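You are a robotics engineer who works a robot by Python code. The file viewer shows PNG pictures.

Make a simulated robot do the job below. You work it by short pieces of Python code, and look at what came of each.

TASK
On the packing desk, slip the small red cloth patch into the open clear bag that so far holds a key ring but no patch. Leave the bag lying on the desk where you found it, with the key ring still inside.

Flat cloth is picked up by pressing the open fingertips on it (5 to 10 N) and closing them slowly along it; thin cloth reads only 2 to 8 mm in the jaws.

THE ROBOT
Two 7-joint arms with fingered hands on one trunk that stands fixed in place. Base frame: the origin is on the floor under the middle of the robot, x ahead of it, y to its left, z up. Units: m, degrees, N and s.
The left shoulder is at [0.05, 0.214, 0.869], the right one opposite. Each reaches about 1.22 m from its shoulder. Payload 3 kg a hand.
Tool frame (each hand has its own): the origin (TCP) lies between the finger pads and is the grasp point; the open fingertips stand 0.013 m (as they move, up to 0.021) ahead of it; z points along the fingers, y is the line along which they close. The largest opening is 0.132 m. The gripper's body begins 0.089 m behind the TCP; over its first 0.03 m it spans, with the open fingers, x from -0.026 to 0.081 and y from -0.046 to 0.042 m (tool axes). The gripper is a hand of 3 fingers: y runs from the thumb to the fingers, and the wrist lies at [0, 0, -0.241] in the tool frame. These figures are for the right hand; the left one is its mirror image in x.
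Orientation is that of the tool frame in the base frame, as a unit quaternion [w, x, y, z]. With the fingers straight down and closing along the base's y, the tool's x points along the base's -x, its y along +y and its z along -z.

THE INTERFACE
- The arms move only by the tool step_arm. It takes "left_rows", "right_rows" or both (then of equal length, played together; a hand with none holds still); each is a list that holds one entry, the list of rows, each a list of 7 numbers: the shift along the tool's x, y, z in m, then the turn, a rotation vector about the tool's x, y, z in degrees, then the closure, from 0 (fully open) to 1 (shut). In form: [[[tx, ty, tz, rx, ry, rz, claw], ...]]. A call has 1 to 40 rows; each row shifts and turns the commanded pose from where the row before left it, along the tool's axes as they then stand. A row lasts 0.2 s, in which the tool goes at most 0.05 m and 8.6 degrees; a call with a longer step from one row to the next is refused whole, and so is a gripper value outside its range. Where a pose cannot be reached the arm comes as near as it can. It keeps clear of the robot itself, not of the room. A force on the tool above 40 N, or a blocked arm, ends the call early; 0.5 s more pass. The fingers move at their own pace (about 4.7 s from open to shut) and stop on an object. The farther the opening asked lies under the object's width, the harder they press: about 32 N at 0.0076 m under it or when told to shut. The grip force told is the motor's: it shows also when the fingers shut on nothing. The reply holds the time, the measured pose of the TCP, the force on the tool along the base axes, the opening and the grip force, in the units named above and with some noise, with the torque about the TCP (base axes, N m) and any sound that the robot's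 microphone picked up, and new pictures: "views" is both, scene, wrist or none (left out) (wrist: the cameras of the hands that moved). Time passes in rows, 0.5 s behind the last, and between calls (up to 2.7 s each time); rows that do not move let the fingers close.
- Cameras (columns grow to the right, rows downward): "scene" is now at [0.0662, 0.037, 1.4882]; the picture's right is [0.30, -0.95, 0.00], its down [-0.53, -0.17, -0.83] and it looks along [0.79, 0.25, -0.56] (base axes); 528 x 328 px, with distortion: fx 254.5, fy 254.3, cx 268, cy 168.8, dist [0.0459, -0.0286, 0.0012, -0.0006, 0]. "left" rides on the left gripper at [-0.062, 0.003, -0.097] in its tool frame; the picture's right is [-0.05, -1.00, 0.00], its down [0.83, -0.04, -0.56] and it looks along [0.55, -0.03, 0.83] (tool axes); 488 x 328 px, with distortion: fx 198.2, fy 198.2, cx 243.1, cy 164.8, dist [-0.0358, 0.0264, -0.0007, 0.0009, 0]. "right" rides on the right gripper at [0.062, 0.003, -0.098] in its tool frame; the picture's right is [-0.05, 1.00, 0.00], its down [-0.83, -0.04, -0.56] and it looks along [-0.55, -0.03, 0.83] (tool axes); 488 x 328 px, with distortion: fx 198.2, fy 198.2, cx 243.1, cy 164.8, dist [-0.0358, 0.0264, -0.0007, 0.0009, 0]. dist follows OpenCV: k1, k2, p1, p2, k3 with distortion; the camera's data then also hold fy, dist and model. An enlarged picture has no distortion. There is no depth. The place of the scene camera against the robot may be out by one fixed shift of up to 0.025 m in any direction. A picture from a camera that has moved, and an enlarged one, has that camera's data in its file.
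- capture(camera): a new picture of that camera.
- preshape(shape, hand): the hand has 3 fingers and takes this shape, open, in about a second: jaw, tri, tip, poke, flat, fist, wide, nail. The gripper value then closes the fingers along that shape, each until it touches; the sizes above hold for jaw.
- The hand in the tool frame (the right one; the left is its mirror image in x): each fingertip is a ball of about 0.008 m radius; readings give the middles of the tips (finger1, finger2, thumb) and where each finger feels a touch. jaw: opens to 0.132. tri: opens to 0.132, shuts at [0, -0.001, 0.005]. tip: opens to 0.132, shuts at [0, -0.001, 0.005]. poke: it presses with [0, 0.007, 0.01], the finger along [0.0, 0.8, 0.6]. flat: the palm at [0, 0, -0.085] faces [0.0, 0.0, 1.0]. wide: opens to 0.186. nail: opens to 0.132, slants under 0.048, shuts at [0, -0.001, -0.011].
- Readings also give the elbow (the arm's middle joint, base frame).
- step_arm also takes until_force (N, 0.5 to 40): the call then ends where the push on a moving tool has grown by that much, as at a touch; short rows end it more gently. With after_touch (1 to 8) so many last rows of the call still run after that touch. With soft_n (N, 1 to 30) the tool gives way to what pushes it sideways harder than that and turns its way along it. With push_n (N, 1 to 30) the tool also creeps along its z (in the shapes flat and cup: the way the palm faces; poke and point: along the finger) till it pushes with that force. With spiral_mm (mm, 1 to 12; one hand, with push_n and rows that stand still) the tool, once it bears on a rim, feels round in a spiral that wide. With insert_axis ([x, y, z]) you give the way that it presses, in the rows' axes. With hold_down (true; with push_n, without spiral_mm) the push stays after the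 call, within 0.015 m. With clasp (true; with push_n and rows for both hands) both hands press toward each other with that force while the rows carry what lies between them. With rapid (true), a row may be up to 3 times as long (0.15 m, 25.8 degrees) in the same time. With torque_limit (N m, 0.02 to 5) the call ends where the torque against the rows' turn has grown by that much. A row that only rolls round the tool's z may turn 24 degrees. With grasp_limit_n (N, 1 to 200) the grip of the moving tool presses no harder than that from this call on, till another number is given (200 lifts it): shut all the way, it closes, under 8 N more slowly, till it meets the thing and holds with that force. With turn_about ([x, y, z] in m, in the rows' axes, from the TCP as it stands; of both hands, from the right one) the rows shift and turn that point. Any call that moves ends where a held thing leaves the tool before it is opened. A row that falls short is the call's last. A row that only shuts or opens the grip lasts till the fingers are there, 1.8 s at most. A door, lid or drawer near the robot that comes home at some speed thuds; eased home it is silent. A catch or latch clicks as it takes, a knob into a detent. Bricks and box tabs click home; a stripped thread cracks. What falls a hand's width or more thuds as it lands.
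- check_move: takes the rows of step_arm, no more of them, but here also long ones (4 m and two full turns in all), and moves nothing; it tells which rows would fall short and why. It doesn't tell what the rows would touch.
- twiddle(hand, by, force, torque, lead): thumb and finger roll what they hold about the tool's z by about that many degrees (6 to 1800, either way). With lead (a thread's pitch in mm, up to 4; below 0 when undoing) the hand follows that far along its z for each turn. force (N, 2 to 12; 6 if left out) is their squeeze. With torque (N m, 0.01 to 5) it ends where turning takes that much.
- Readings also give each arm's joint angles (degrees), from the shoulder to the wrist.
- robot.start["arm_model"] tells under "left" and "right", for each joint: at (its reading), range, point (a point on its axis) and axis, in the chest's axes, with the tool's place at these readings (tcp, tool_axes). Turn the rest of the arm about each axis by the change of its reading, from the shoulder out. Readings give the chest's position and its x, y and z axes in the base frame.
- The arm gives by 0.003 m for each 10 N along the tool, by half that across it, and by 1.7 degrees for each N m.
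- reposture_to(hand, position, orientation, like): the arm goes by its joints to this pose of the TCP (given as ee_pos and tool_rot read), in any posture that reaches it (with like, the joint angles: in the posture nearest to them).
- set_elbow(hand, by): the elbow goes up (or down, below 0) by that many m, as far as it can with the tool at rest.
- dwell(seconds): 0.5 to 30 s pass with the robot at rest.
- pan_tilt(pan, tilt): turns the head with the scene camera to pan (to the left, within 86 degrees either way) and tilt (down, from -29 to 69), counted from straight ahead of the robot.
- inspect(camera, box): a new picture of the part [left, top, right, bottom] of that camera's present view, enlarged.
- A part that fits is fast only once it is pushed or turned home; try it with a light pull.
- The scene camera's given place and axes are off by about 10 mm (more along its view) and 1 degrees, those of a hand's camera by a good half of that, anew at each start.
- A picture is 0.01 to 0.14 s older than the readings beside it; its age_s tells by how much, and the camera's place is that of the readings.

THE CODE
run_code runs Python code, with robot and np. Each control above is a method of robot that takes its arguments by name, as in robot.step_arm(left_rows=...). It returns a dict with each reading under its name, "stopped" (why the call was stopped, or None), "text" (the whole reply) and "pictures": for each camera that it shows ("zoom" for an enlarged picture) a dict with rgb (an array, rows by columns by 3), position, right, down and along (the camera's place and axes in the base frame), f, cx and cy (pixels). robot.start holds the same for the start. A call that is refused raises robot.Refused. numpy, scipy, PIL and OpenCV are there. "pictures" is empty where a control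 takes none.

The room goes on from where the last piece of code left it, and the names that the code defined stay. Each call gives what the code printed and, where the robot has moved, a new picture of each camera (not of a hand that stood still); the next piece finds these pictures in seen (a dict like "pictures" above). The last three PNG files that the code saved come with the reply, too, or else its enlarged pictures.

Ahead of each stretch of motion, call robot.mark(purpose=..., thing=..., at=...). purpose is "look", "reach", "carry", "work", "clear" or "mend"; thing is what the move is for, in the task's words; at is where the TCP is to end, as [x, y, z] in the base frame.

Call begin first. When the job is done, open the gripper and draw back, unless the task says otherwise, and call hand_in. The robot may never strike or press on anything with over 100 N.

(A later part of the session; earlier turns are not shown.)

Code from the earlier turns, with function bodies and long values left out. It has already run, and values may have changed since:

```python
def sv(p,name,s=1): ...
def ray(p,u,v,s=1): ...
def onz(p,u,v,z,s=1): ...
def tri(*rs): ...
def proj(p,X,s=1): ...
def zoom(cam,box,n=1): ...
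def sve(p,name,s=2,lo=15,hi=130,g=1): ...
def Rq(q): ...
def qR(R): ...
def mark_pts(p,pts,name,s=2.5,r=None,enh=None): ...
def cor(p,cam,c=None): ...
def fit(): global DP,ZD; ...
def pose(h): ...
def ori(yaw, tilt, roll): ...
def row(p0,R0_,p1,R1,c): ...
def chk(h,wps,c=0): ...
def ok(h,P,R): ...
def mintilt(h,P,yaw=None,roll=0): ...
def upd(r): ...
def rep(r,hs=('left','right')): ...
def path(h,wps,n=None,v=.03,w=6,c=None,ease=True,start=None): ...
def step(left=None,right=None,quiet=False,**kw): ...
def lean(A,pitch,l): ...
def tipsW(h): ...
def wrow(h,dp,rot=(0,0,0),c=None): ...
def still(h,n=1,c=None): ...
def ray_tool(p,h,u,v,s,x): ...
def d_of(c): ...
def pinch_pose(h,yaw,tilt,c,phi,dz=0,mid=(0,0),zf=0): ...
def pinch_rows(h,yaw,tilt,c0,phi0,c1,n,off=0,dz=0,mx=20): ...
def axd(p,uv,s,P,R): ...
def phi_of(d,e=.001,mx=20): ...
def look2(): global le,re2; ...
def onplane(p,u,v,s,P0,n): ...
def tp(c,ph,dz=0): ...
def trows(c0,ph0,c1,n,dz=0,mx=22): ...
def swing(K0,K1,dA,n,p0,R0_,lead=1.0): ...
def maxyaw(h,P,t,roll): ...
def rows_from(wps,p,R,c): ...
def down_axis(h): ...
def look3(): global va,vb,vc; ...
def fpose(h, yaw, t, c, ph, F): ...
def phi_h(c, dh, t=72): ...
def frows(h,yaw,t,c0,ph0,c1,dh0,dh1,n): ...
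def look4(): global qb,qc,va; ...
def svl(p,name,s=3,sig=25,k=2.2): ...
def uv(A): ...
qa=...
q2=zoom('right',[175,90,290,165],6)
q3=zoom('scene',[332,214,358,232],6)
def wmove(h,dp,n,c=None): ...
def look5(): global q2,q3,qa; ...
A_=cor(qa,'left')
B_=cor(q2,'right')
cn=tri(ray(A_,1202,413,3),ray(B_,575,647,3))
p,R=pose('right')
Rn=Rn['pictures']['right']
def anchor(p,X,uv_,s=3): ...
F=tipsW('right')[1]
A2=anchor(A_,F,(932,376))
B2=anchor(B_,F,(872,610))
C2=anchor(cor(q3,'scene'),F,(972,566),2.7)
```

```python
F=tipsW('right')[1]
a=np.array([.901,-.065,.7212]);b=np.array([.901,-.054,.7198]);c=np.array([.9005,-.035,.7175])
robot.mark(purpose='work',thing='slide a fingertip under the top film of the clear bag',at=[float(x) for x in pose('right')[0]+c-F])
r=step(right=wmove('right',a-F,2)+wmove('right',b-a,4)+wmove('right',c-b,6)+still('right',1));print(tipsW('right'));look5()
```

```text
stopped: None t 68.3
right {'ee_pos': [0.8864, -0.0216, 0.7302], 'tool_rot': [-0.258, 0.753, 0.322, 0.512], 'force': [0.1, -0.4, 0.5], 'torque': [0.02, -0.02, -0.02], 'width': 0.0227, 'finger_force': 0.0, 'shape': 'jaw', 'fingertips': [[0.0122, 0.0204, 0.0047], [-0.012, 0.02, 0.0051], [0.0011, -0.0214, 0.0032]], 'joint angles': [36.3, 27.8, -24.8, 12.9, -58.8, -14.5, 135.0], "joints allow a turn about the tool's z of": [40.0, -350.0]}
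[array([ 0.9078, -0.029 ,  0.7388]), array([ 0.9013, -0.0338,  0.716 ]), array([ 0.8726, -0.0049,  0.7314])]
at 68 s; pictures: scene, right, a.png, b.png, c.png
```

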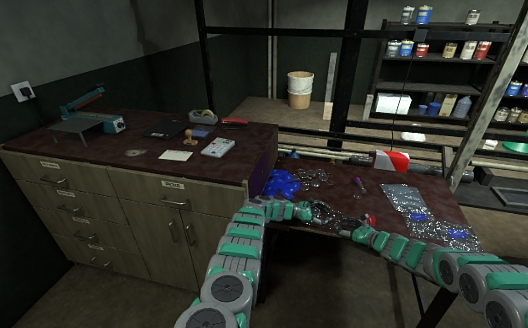

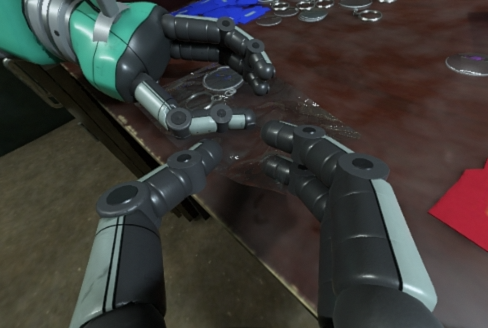

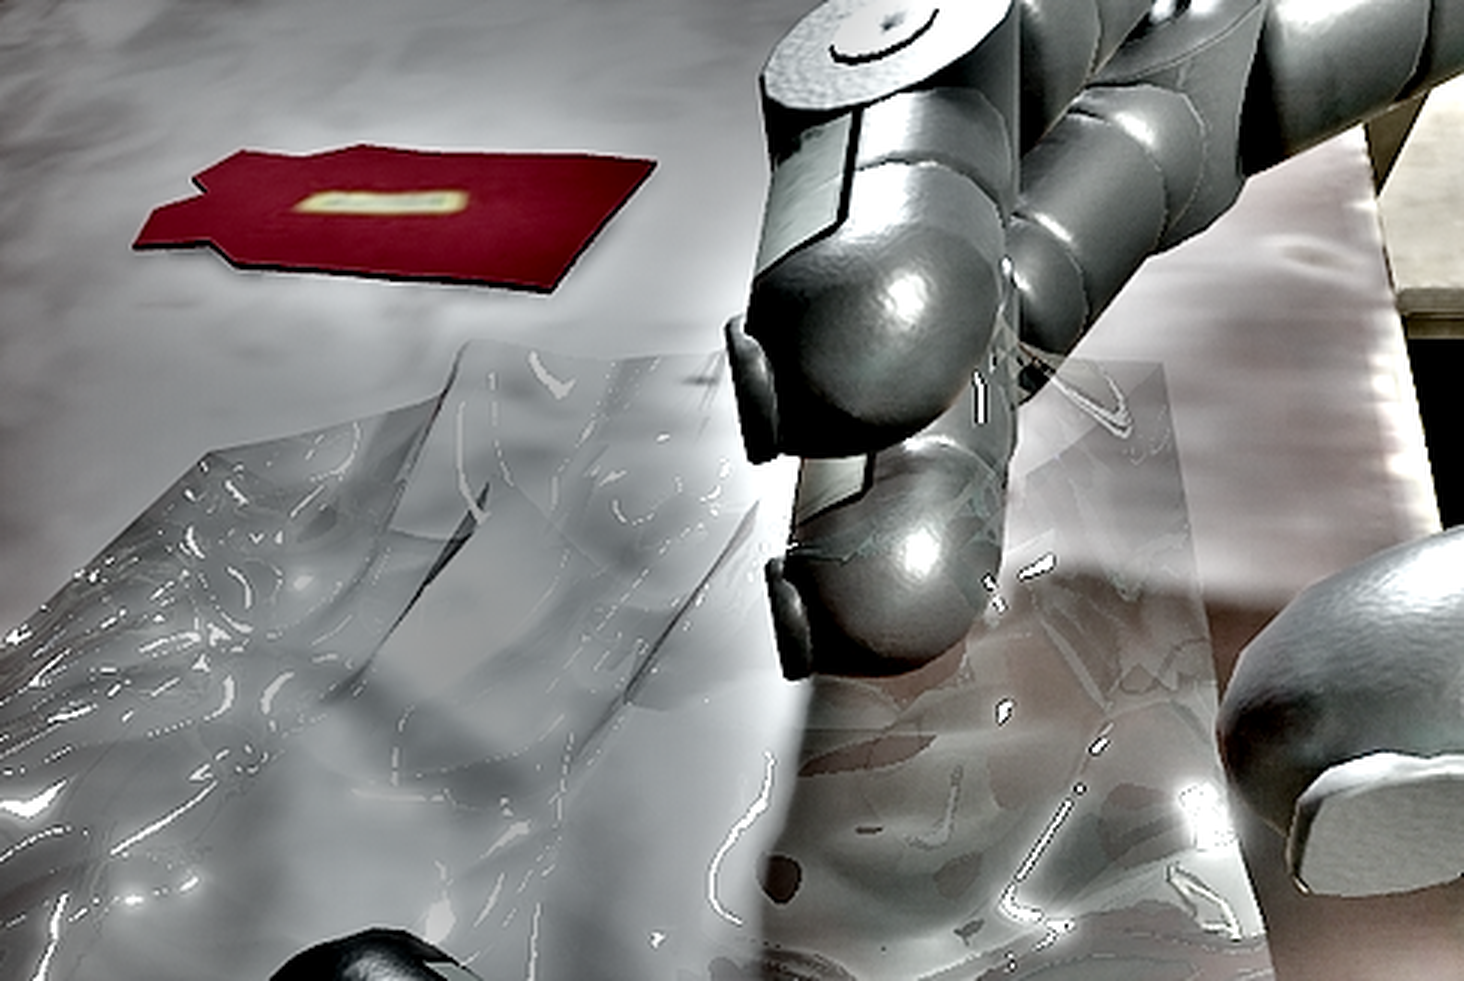

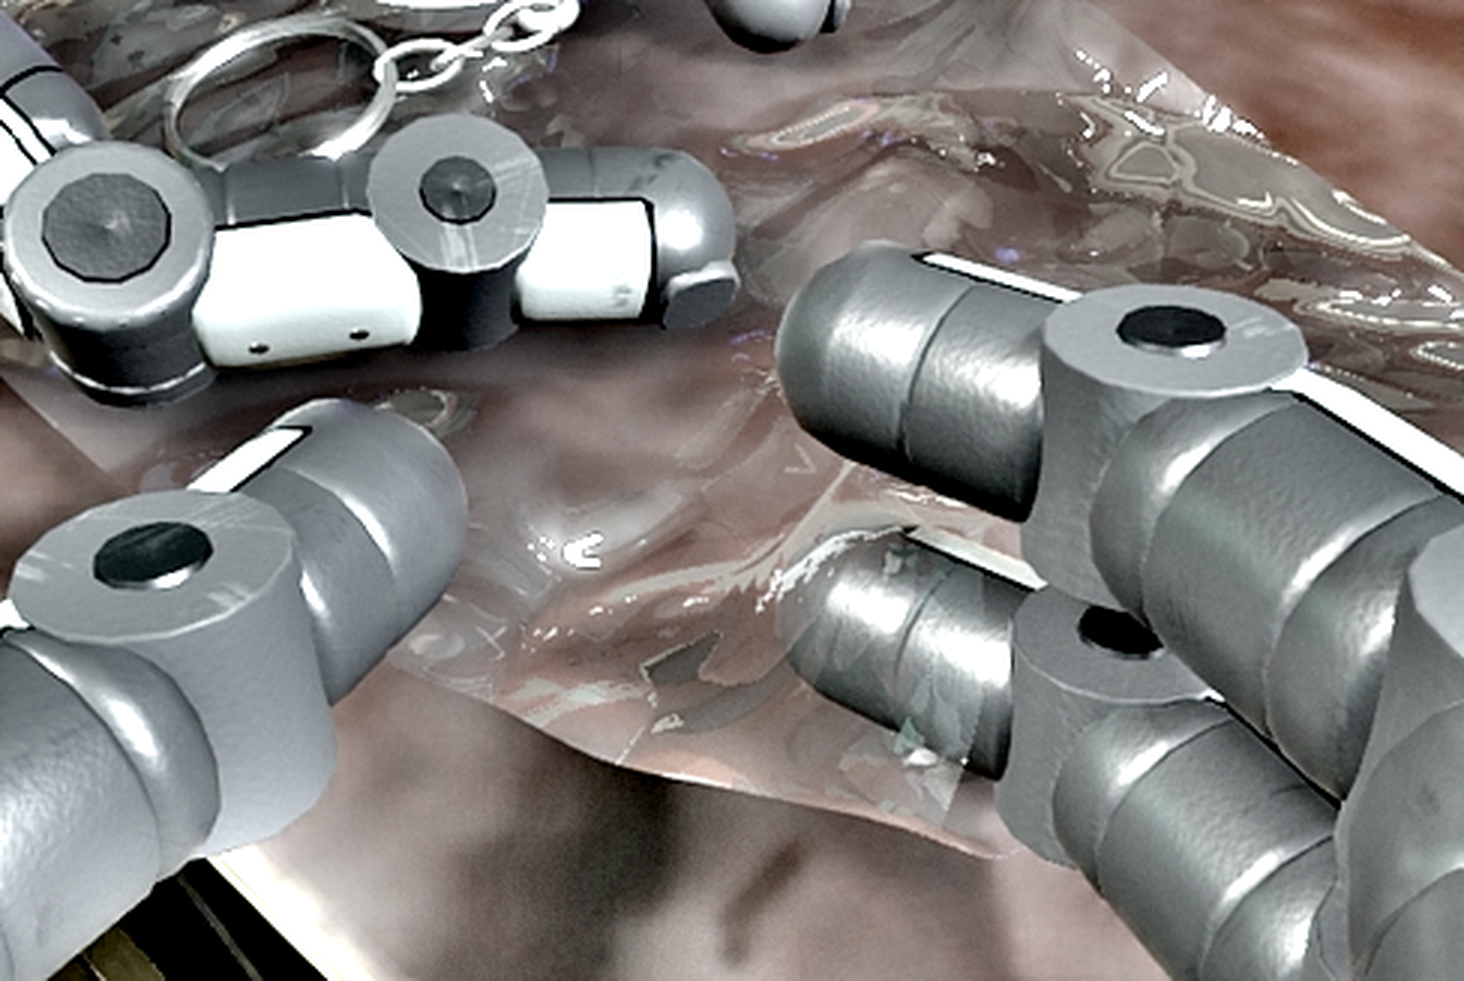

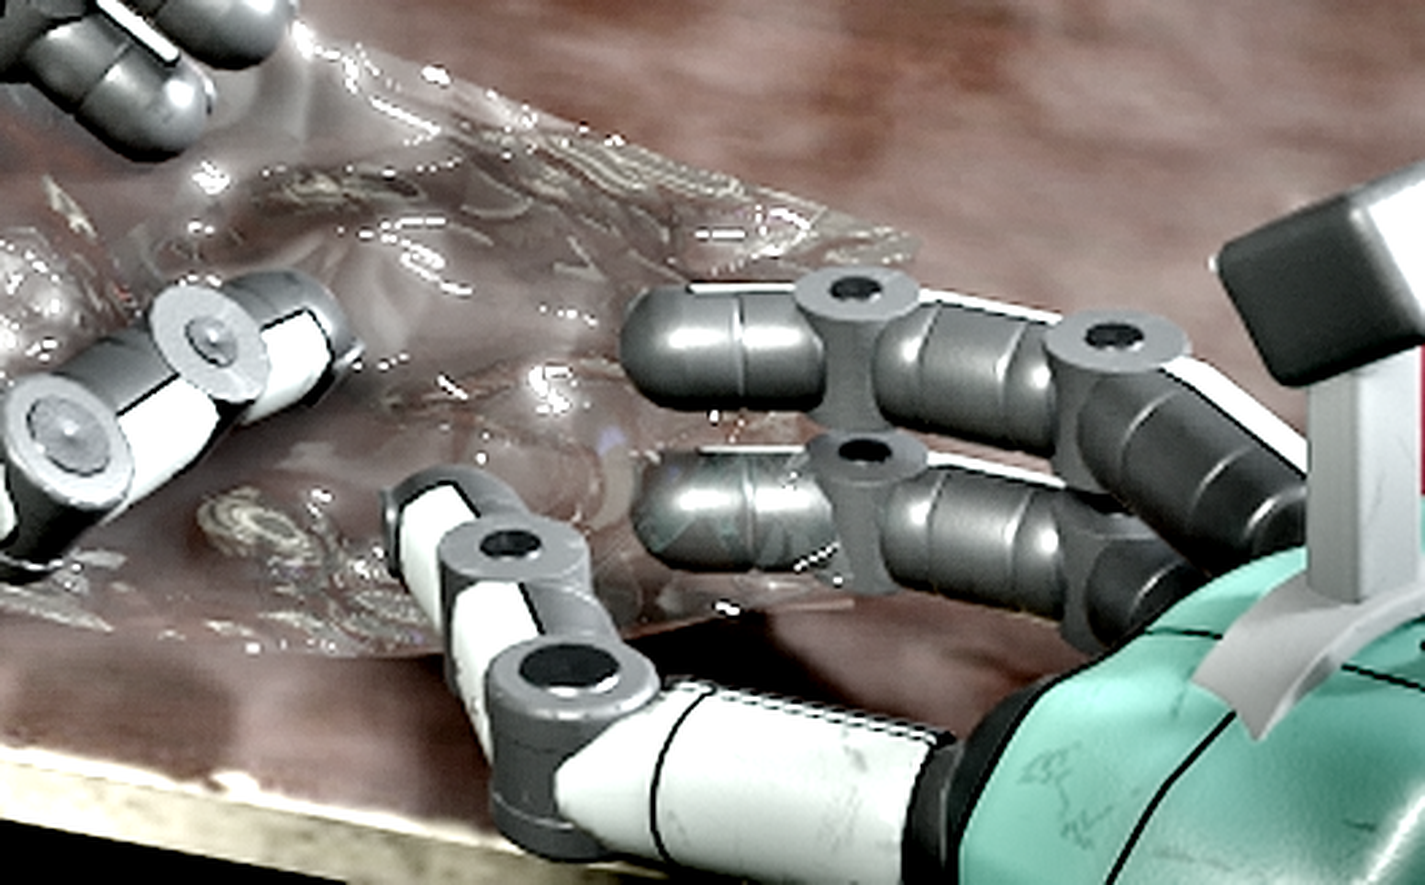

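```python
dp=np.array([.012,.012,.028])
robot.mark(purpose='work',thing='lift the top film of the clear bag',at=[float(x) for x in pose('right')[0]+dp])
r=step(right=wmove('right',[.004,.005,.009],3)+wmove('right',[.008,.007,.019],5)+still('right',1));print(tipsW('right'));look5()
qa=zoom('left',[230,0,450,135],3);svl(qa,'a.png',3,25,1.6)
q2=zoom('right',[170,100,400,250],4);svl(q2,'b.png',3,30,2)
```

```text
stopped: None t 70.2
right {'ee_pos': [0.8988, -0.0113, 0.758], 'tool_rot': [-0.257, 0.754, 0.321, 0.513], 'force': [0.8, -0.7, -0.3], 'torque': [-0.02, -0.01, 0.01], 'width': 0.0227, 'finger_force': 0.1, 'shape': 'jaw', 'fingertips': [[0.0122, 0.0204, 0.0047], [-0.012, 0.02, 0.0051], [0.0011, -0.0214, 0.0032]], 'joint angles': [33.3, 26.9, -23.5, 12.9, -60.0, -14.4, 138.8], "joints allow a turn about the tool's z of": [40.0, -360.0]}
[array([ 0.9202, -0.0188,  0.7666]), array([ 0.9136, -0.0235,  0.7438]), array([0.8851, 0.0054, 0.7592])]
at 70 s; pictures: scene, right, c.png, a.png, b.png
```

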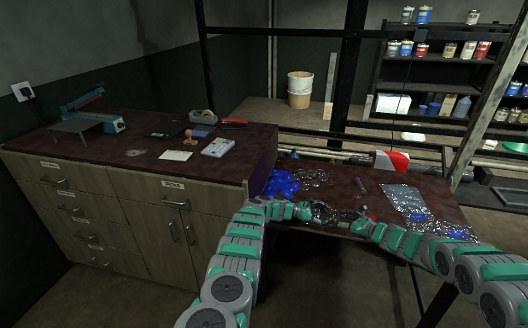

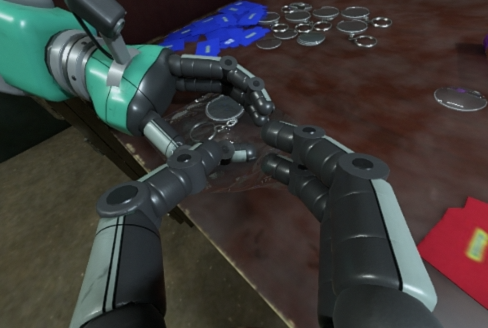

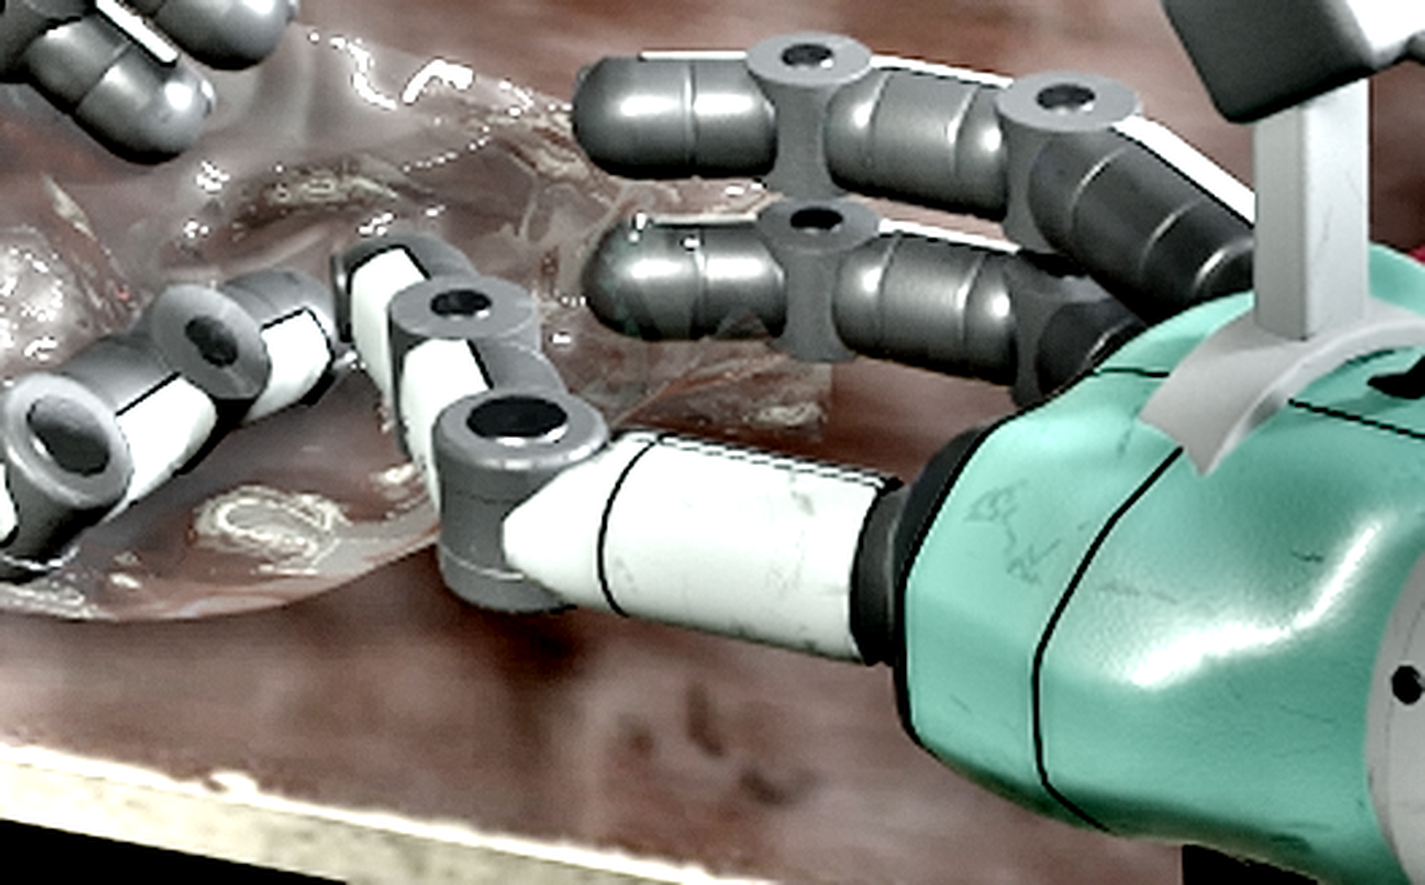

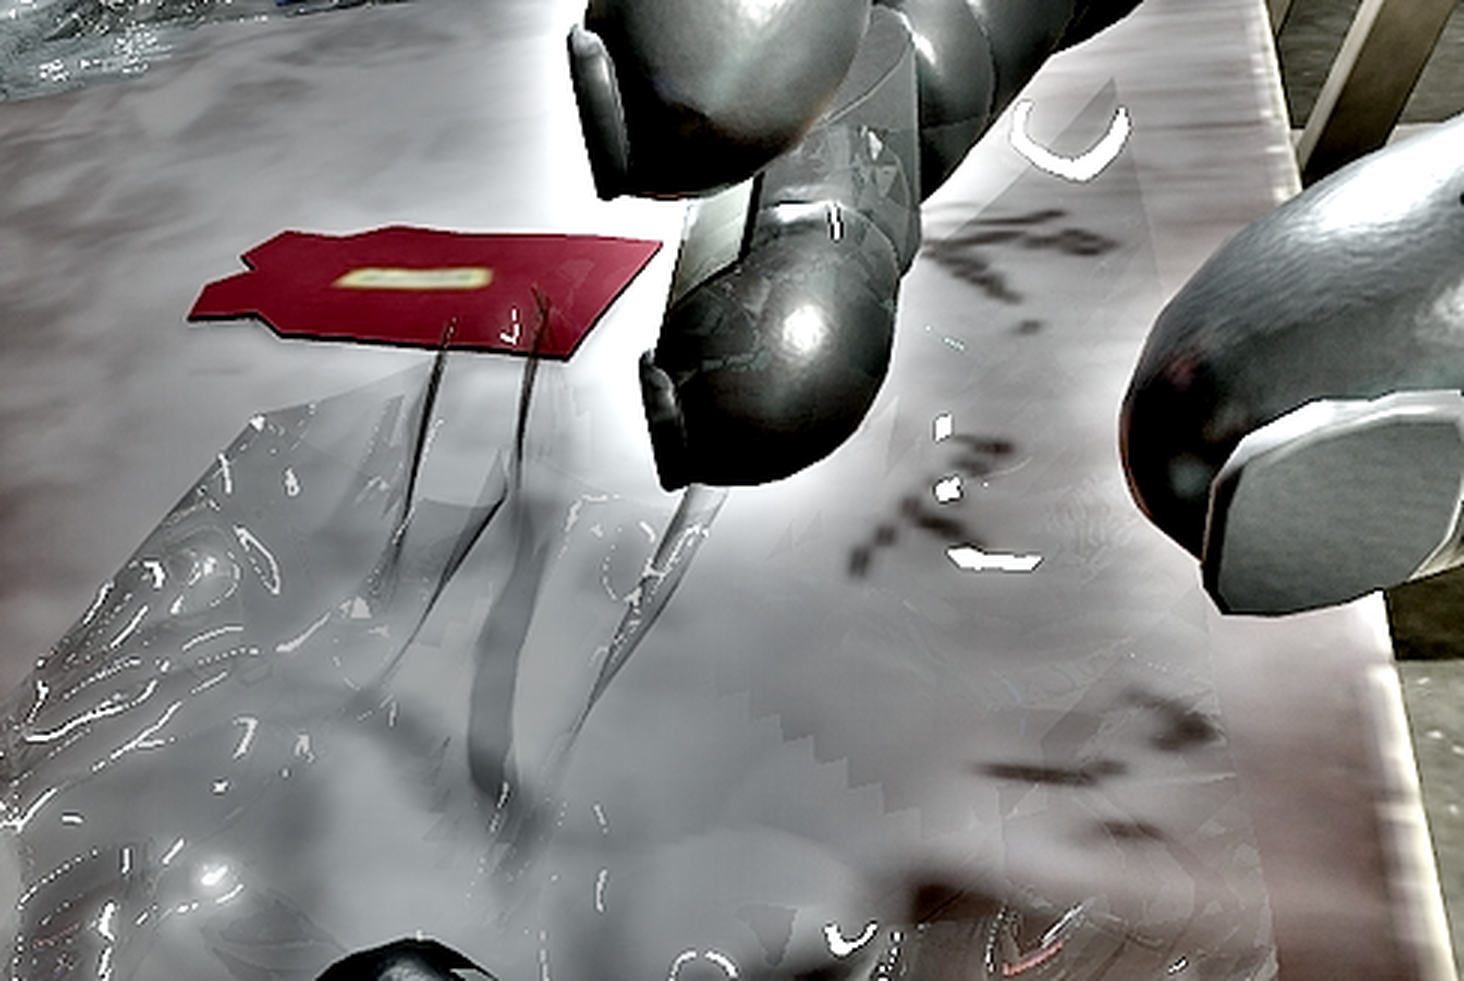

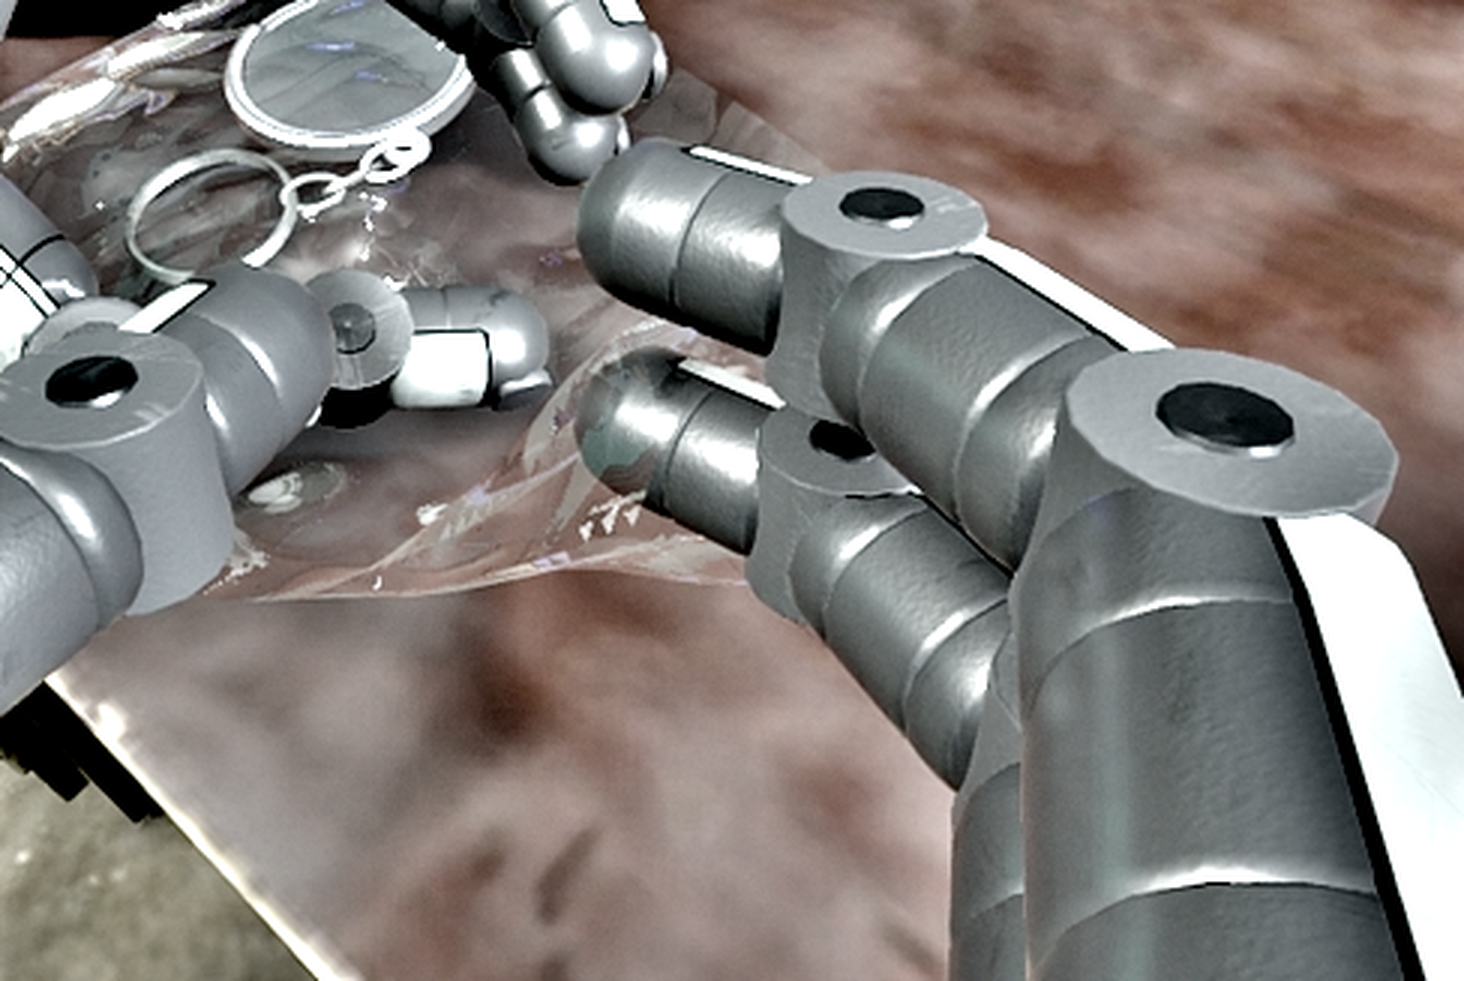

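```python
HP=-6.5;TP=60;cp=(.149-.0435)/.132;PHP=phi_of(d_of(cp),e=.0005,mx=40)
PM=np.array([.959,-.1395])
p0,R0_=pose('right')
pa,Ra=pinch_pose('right',HP,TP,cp,PHP,mid=PM,zf=.722)
p1=p0+[0,-.045,-.002]
rows=path('right',[(p1,R0_)],n=7)
r2=path('right',[(p0+[.005,-.085,0],ori(42,69,182)),(pa+[-.01,0,.018],ori(5,62,168)),(pa,Ra)],n=13,start=(p1,R0_),c=cp)
t=robot.check_move(right_rows=[rows+r2])['text'];print(t,PHP)
if t.startswith('every'):
    robot.mark(purpose='reach',thing='the small red cloth patch',at=[float(x) for x in pa-[0,0,.013]])
    r=step(right=rows+r2+still('right',1,cp));print(tipsW('right'))
    qa=zoom('left',[230,0,450,135],3);svl(qa,'a.png',3,25,1.8)
    q2=zoom('right',[170,80,330,210],2);mark_pts(cor(q2,'right'),tipsW('right'),'b.png',3,r=.008,enh=(0,180))
    q3=zoom('scene',[324,205,384,243],4);svl(q3,'c.png',2.7,40,1.5)
    print([proj(cor(q2,'right'),t,3).round() for t in tipsW('right')])
```

```text
every row is in reach
right fingertips at the last pose, as now bent (base frame): [[0.969, -0.154, 0.741], [0.957, -0.159, 0.721], [0.961, -0.117, 0.723]] 14.787289608807246
stopped: None t 74.8
right {'ee_pos': [0.958, -0.1364, 0.7289], 'tool_rot': [0.089, 0.865, 0.066, 0.489], 'force': [0.1, 0.2, 0.1], 'torque': [-0.03, -0.02, 0.02], 'width': 0.0244, 'finger_force': 0.1, 'shape': 'jaw', 'fingertips': [[0.0126, 0.0212, 0.0048], [-0.0118, 0.0208, 0.0048], [0.0005, -0.0217, 0.0037]], 'joint angles': [-2.0, 24.5, -6.6, 17.5, 38.4, -8.6, 53.8], "joints allow a turn about the tool's z of": [180.0, -220.0]}
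[array([ 0.9692, -0.155 ,  0.7416]), array([ 0.9566, -0.1595,  0.7212]), array([ 0.9608, -0.1155,  0.7227])]
[array([972., 402.]), array([949., 656.]), array([446., 564.])]
at 75 s; pictures: scene, right, a.png, b.png, c.png
```

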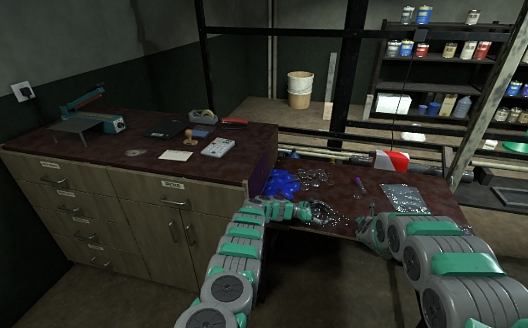

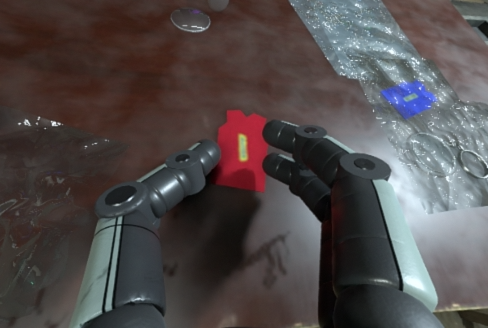

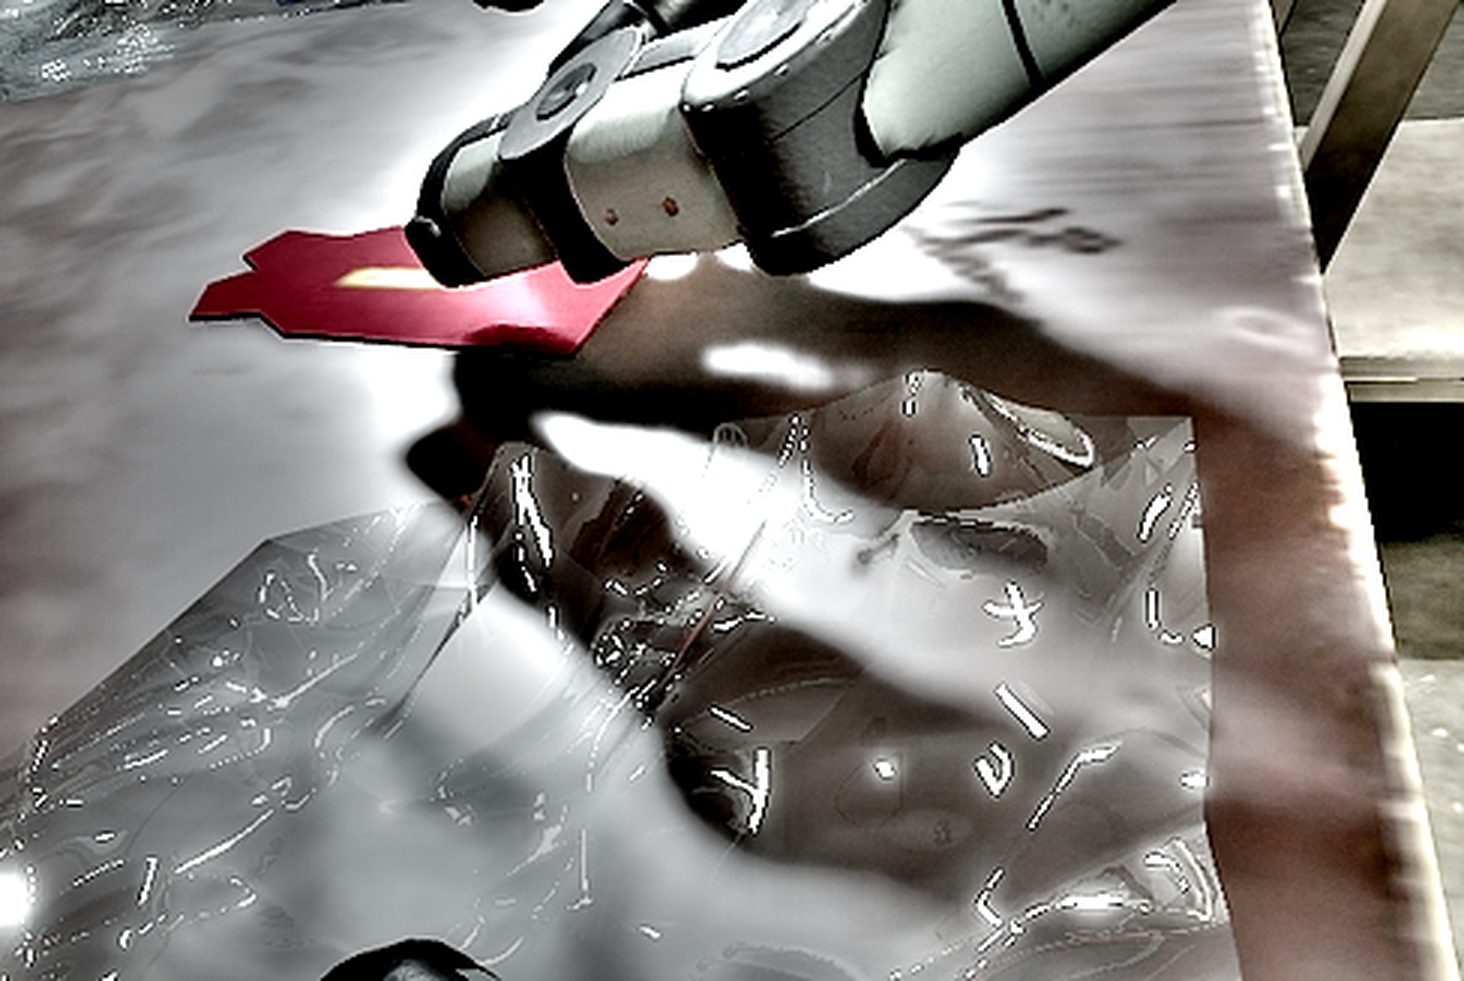

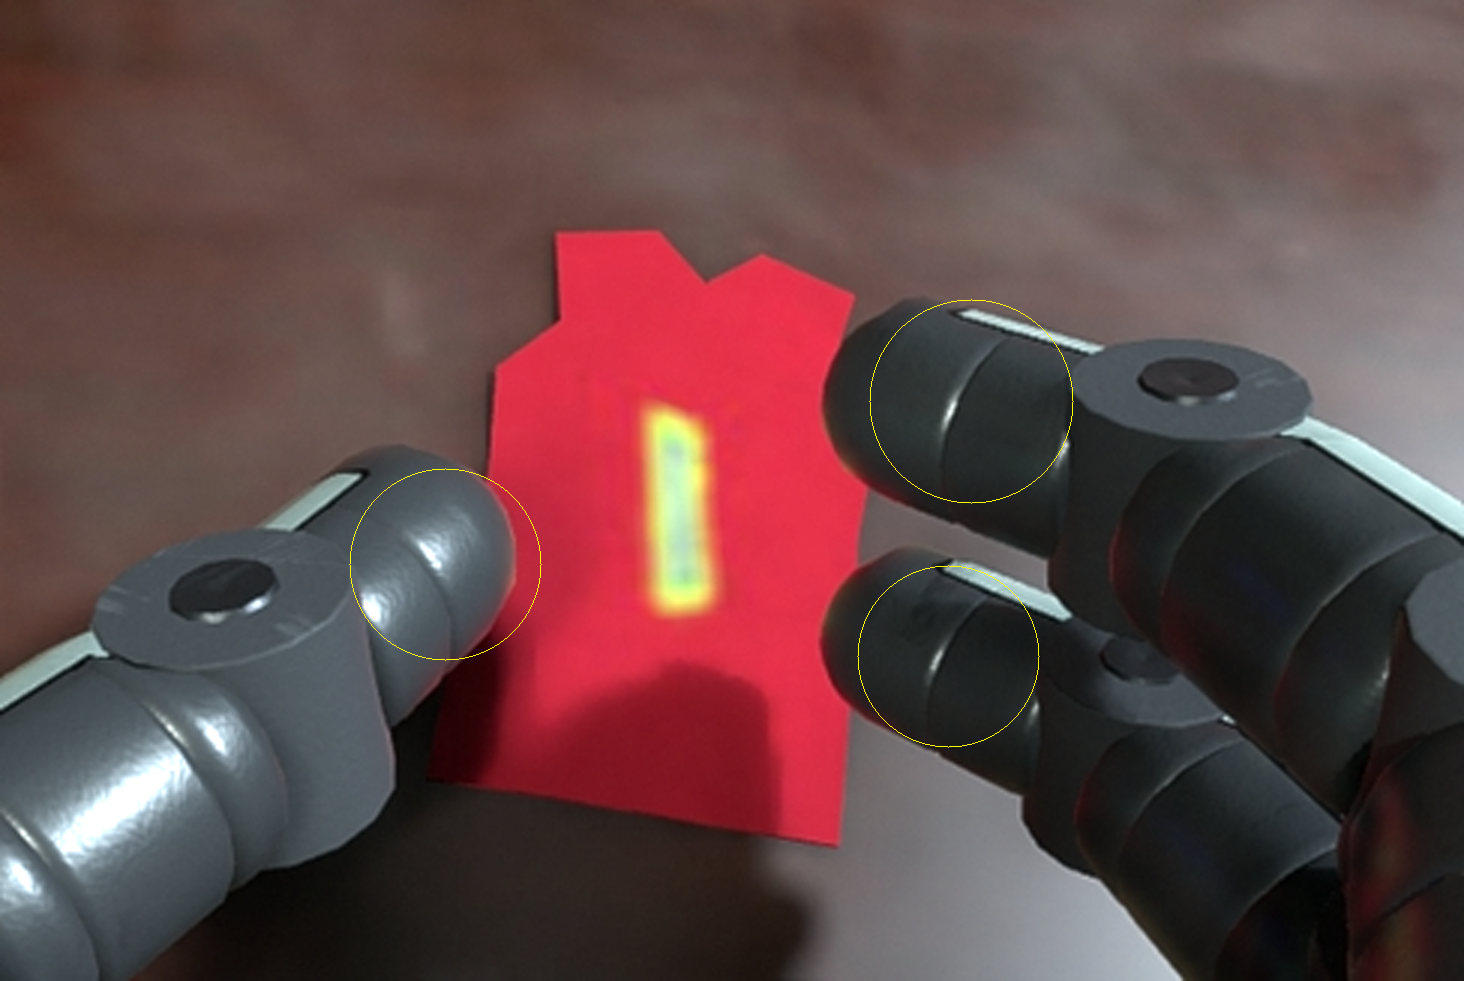

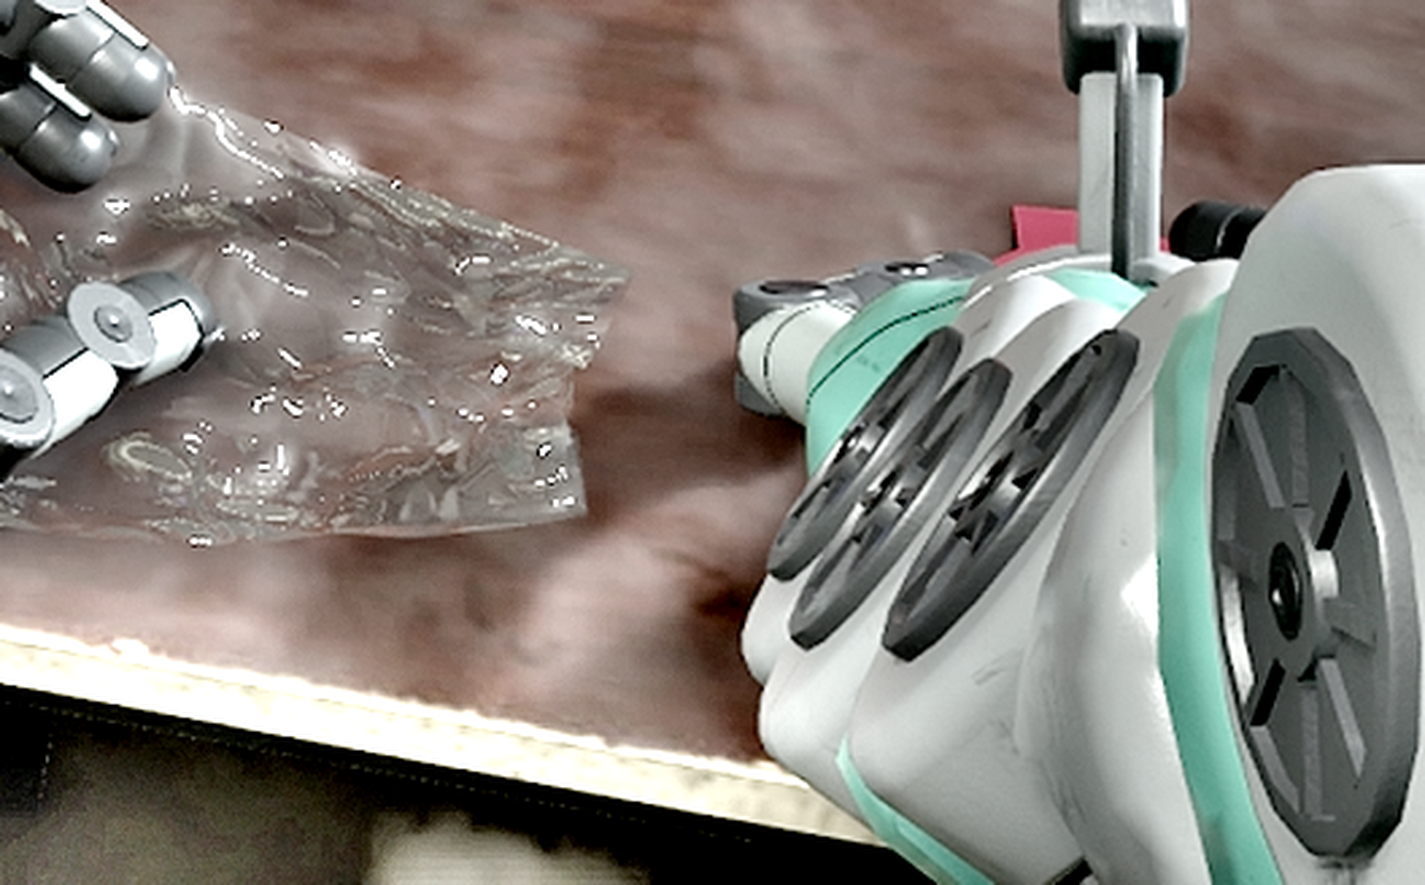

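```python
tw=tipsW('right');B2=anchor(cor(q2,'right'),(tw[1]+tw[2])/2,(662,593))
pts=[onz(B2,*x,.7007,3)[:2] for x in[(428,778),(838,846),(556,233),(855,295)]];print(pts)
rear=(pts[0]+pts[1])/2;ax=(pts[2]+pts[3])/2-rear;ax/=np.linalg.norm(ax);print(np.degrees(np.arctan2(ax[1],ax[0])),np.linalg.norm(pts[0]-pts[1]))
tg=rear+.0095*ax;dp=np.r_[tg-((tw[1]+tw[2])/2)[:2],.712-tw[1][2]];print(dp)
robot.mark(purpose='reach',thing='the small red cloth patch',at=[float(x) for x in pose('right')[0]+dp-[0,0,.003]])
r=step(right=wmove('right',dp,3)+wmove('right',[0,0,-.006],8),until_force=2.5);print(tipsW('right'))
r=step(right=still('right',4),push_n=4,insert_axis=down_axis('right'));print(tipsW('right'))
def look6():
    global qa,q2
    qa=zoom('left',[240,0,360,80],2);sv(qa,'a.png',3)
    q2=zoom('right',[170,80,330,210],2);sve(q2,'b.png',3,0,180)
look6()
```

```text
[array([ 0.9483, -0.1191]), array([ 0.9438, -0.1585]), array([ 1.0134, -0.129 ]), array([ 1.0097, -0.1637])]
-6.579007224529559 0.0395849084721583
[-0.0033 -0.0024 -0.0092]
stopped: stopped in row 10 (right hand): the force on the tool changed by as much as was asked; the commanded pose now lies on the row's line, as far along as the tool got t 77.3
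right {'ee_pos': [0.9557, -0.1398, 0.7169], 'tool_rot': [0.089, 0.864, 0.064, 0.491], 'force': [-0.2, -0.2, 1.5], 'torque': [0.03, -0.03, 0.0], 'width': 0.0252, 'finger_force': 0.1, 'shape': 'jaw', 'fingertips': [[0.0126, 0.0212, 0.0048], [-0.0118, 0.0208, 0.0048], [0.0005, -0.0217, 0.0037]], 'touch': [None, None, [-0.0043, -0.0246, 0.0147]], 'joint angles': [-1.3, 24.8, -7.0, 17.5, 37.5, -9.0, 55.2], "joints allow a turn about the tool's z of": [180.0, -220.0]}
[array([ 0.9667, -0.1584,  0.7296]), array([ 0.9543, -0.1629,  0.7091]), array([ 0.9586, -0.1189,  0.7108])]
stopped: None t 78.3
right {'ee_pos': [0.9559, -0.1398, 0.7166], 'tool_rot': [0.089, 0.864, 0.064, 0.491], 'force': [-1.4, -0.3, 3.1], 'mean force': [-0.37, 0.49, 3.22], 'torque': [0.09, 0.04, 0.04], 'width': 0.0253, 'finger_force': 0.0, 'shape': 'jaw', 'fingertips': [[0.0126, 0.0212, 0.0048], [-0.0118, 0.0208, 0.0048], [0.0005, -0.0217, 0.0037]], 'touch': [None, None, [-0.0048, -0.0238, 0.0146]], 'joint angles': [-1.1, 24.8, -7.1, 17.5, 37.3, -9.0, 55.6], "joints allow a turn about the tool's z of": [180.0, -220.0]}
[array([ 0.9669, -0.1584,  0.7293]), array([ 0.9545, -0.1629,  0.7088]), array([ 0.9588, -0.1189,  0.7105])]
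at 78 s; pictures: scene, right, a.png, b.png
```

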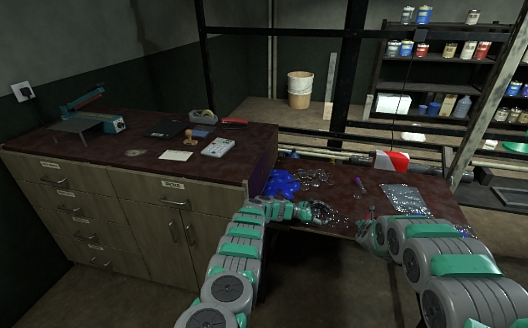

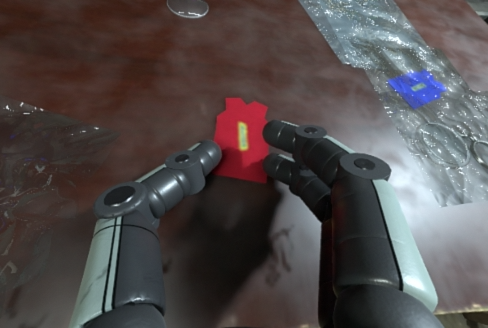

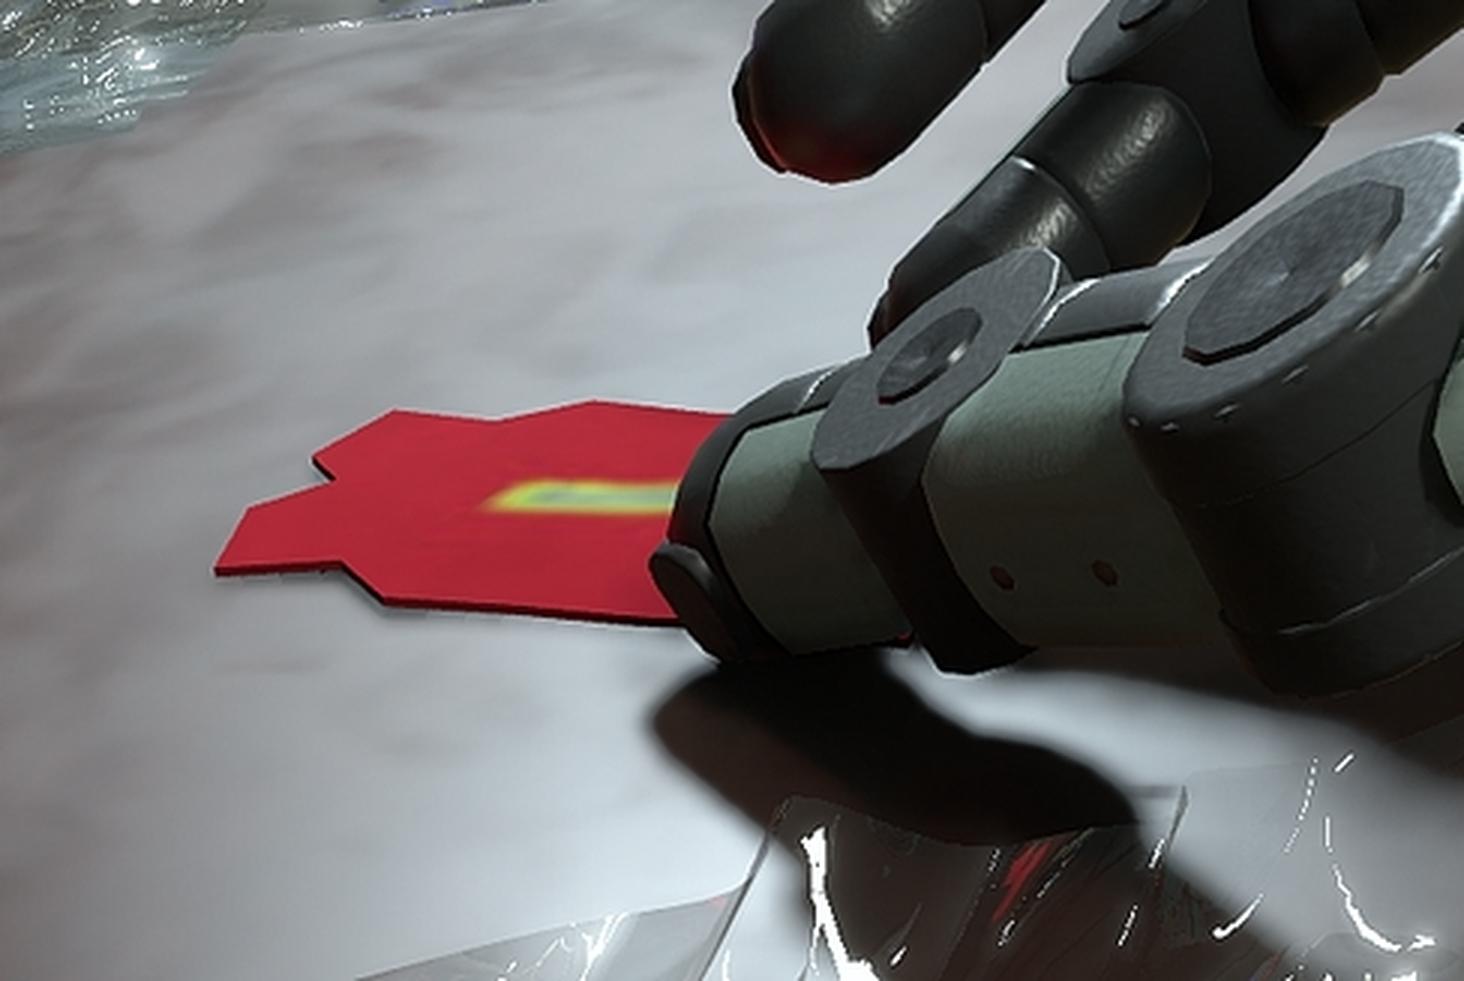

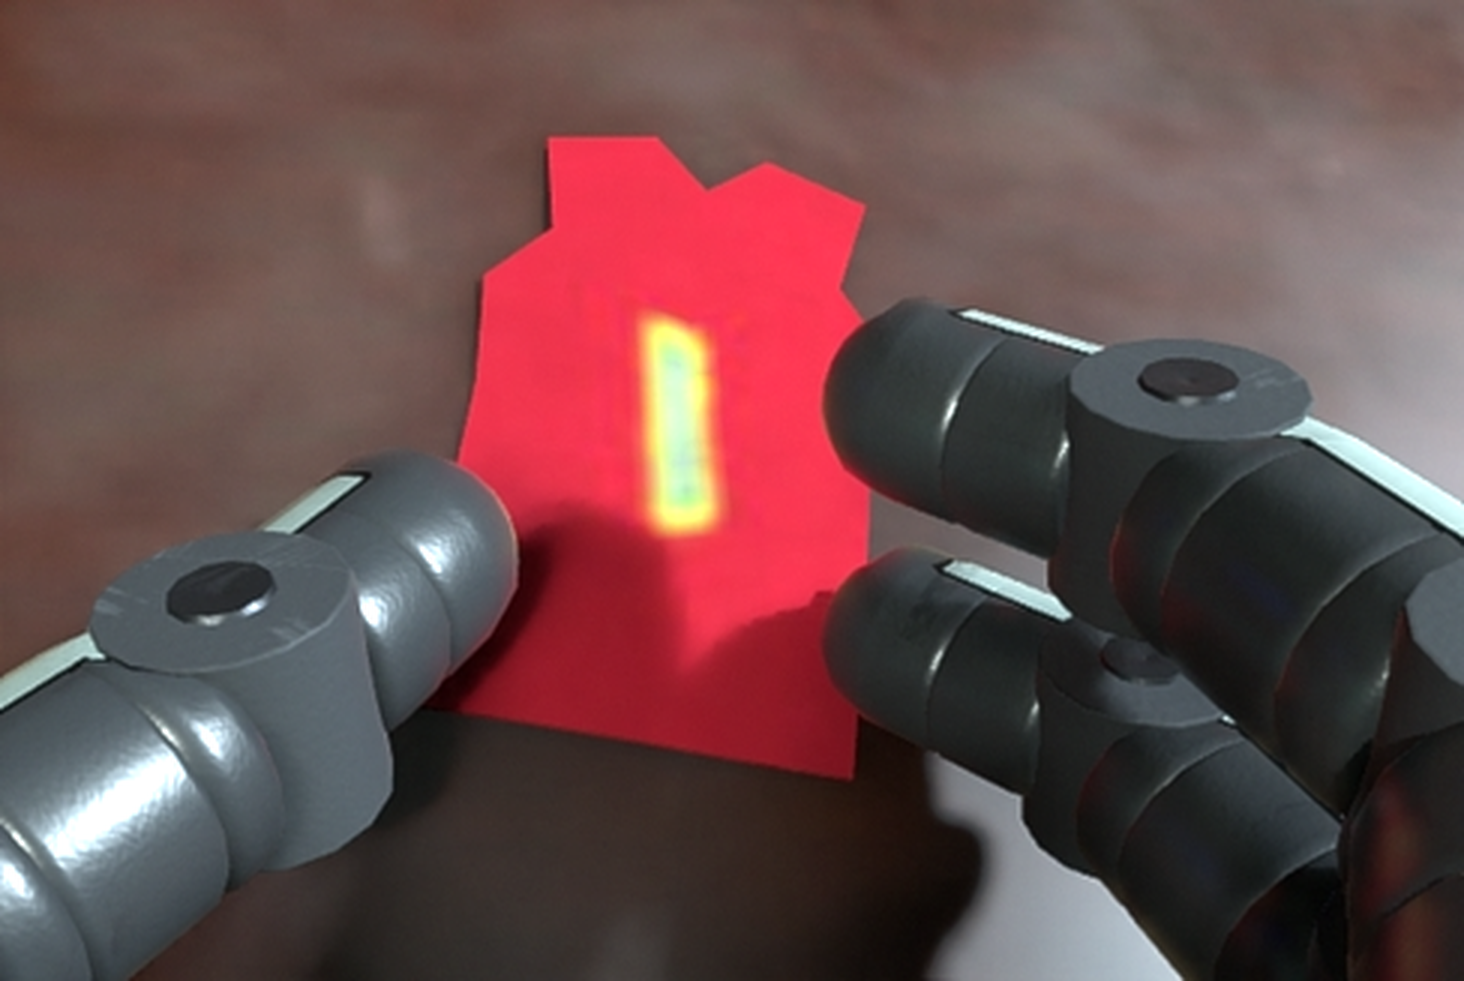

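```python
def prow(c0,ph0,seq):
    p,R=pinch_pose('right',HP,TP,c0,ph0);rows=[]
    for c,ph,dz in seq:
        p1,R1=pinch_pose('right',HP,TP,min(c,1),ph,dz);rows.append(row(p,R,p1,R1,min(c,1)));p,R=p1,R1
    return rows
cd=lambda d:(.149-d)/.132
seq=[(cd(d),phi_of(d,e,40),-.0004) for d,e in((.0395,.0014),(.0355,.0012),(.0315,.001))];print(seq)
robot.mark(purpose='work',thing='pinch up the small red cloth patch',at=[.956,-.14,.716])
r=step(right=prow(cp,PHP,seq)+still('right',1,seq[-1][0]),push_n=3,insert_axis=down_axis('right'),grasp_limit_n=10);print(tipsW('right'));look6()
cp,PHP=seq[-1][:2]
```

```text
[(0.8295454545454544, np.float64(14.955225880980922), -0.0004), (0.8598484848484848, np.float64(16.841617873234913), -0.0004), (0.890151515151515, np.float64(19.15445613570566), -0.0004)]
stopped: None t 79.6
right {'ee_pos': [0.9549, -0.1382, 0.7158], 'tool_rot': [0.109, 0.861, 0.097, 0.487], 'force': [-0.2, 0.7, 3.7], 'torque': [-0.02, 0.0, -0.03], 'width': 0.014, 'finger_force': 0.0, 'shape': 'jaw', 'fingertips': [[0.0111, 0.0133, 0.0041], [-0.0117, 0.0132, 0.0045], [0.0006, -0.0143, 0.0033]], 'touch': [None, [-0.0166, 0.0108, 0.0127], None], 'joint angles': [-1.9, 24.9, -6.6, 17.5, 37.2, -9.1, 50.8], "joints allow a turn about the tool's z of": [180.0, -220.0]}
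[array([ 0.9649, -0.1483,  0.7266]), array([ 0.9536, -0.1545,  0.7077]), array([ 0.9572, -0.1247,  0.7106])]
at 80 s; pictures: scene, right, a.png, b.png
```

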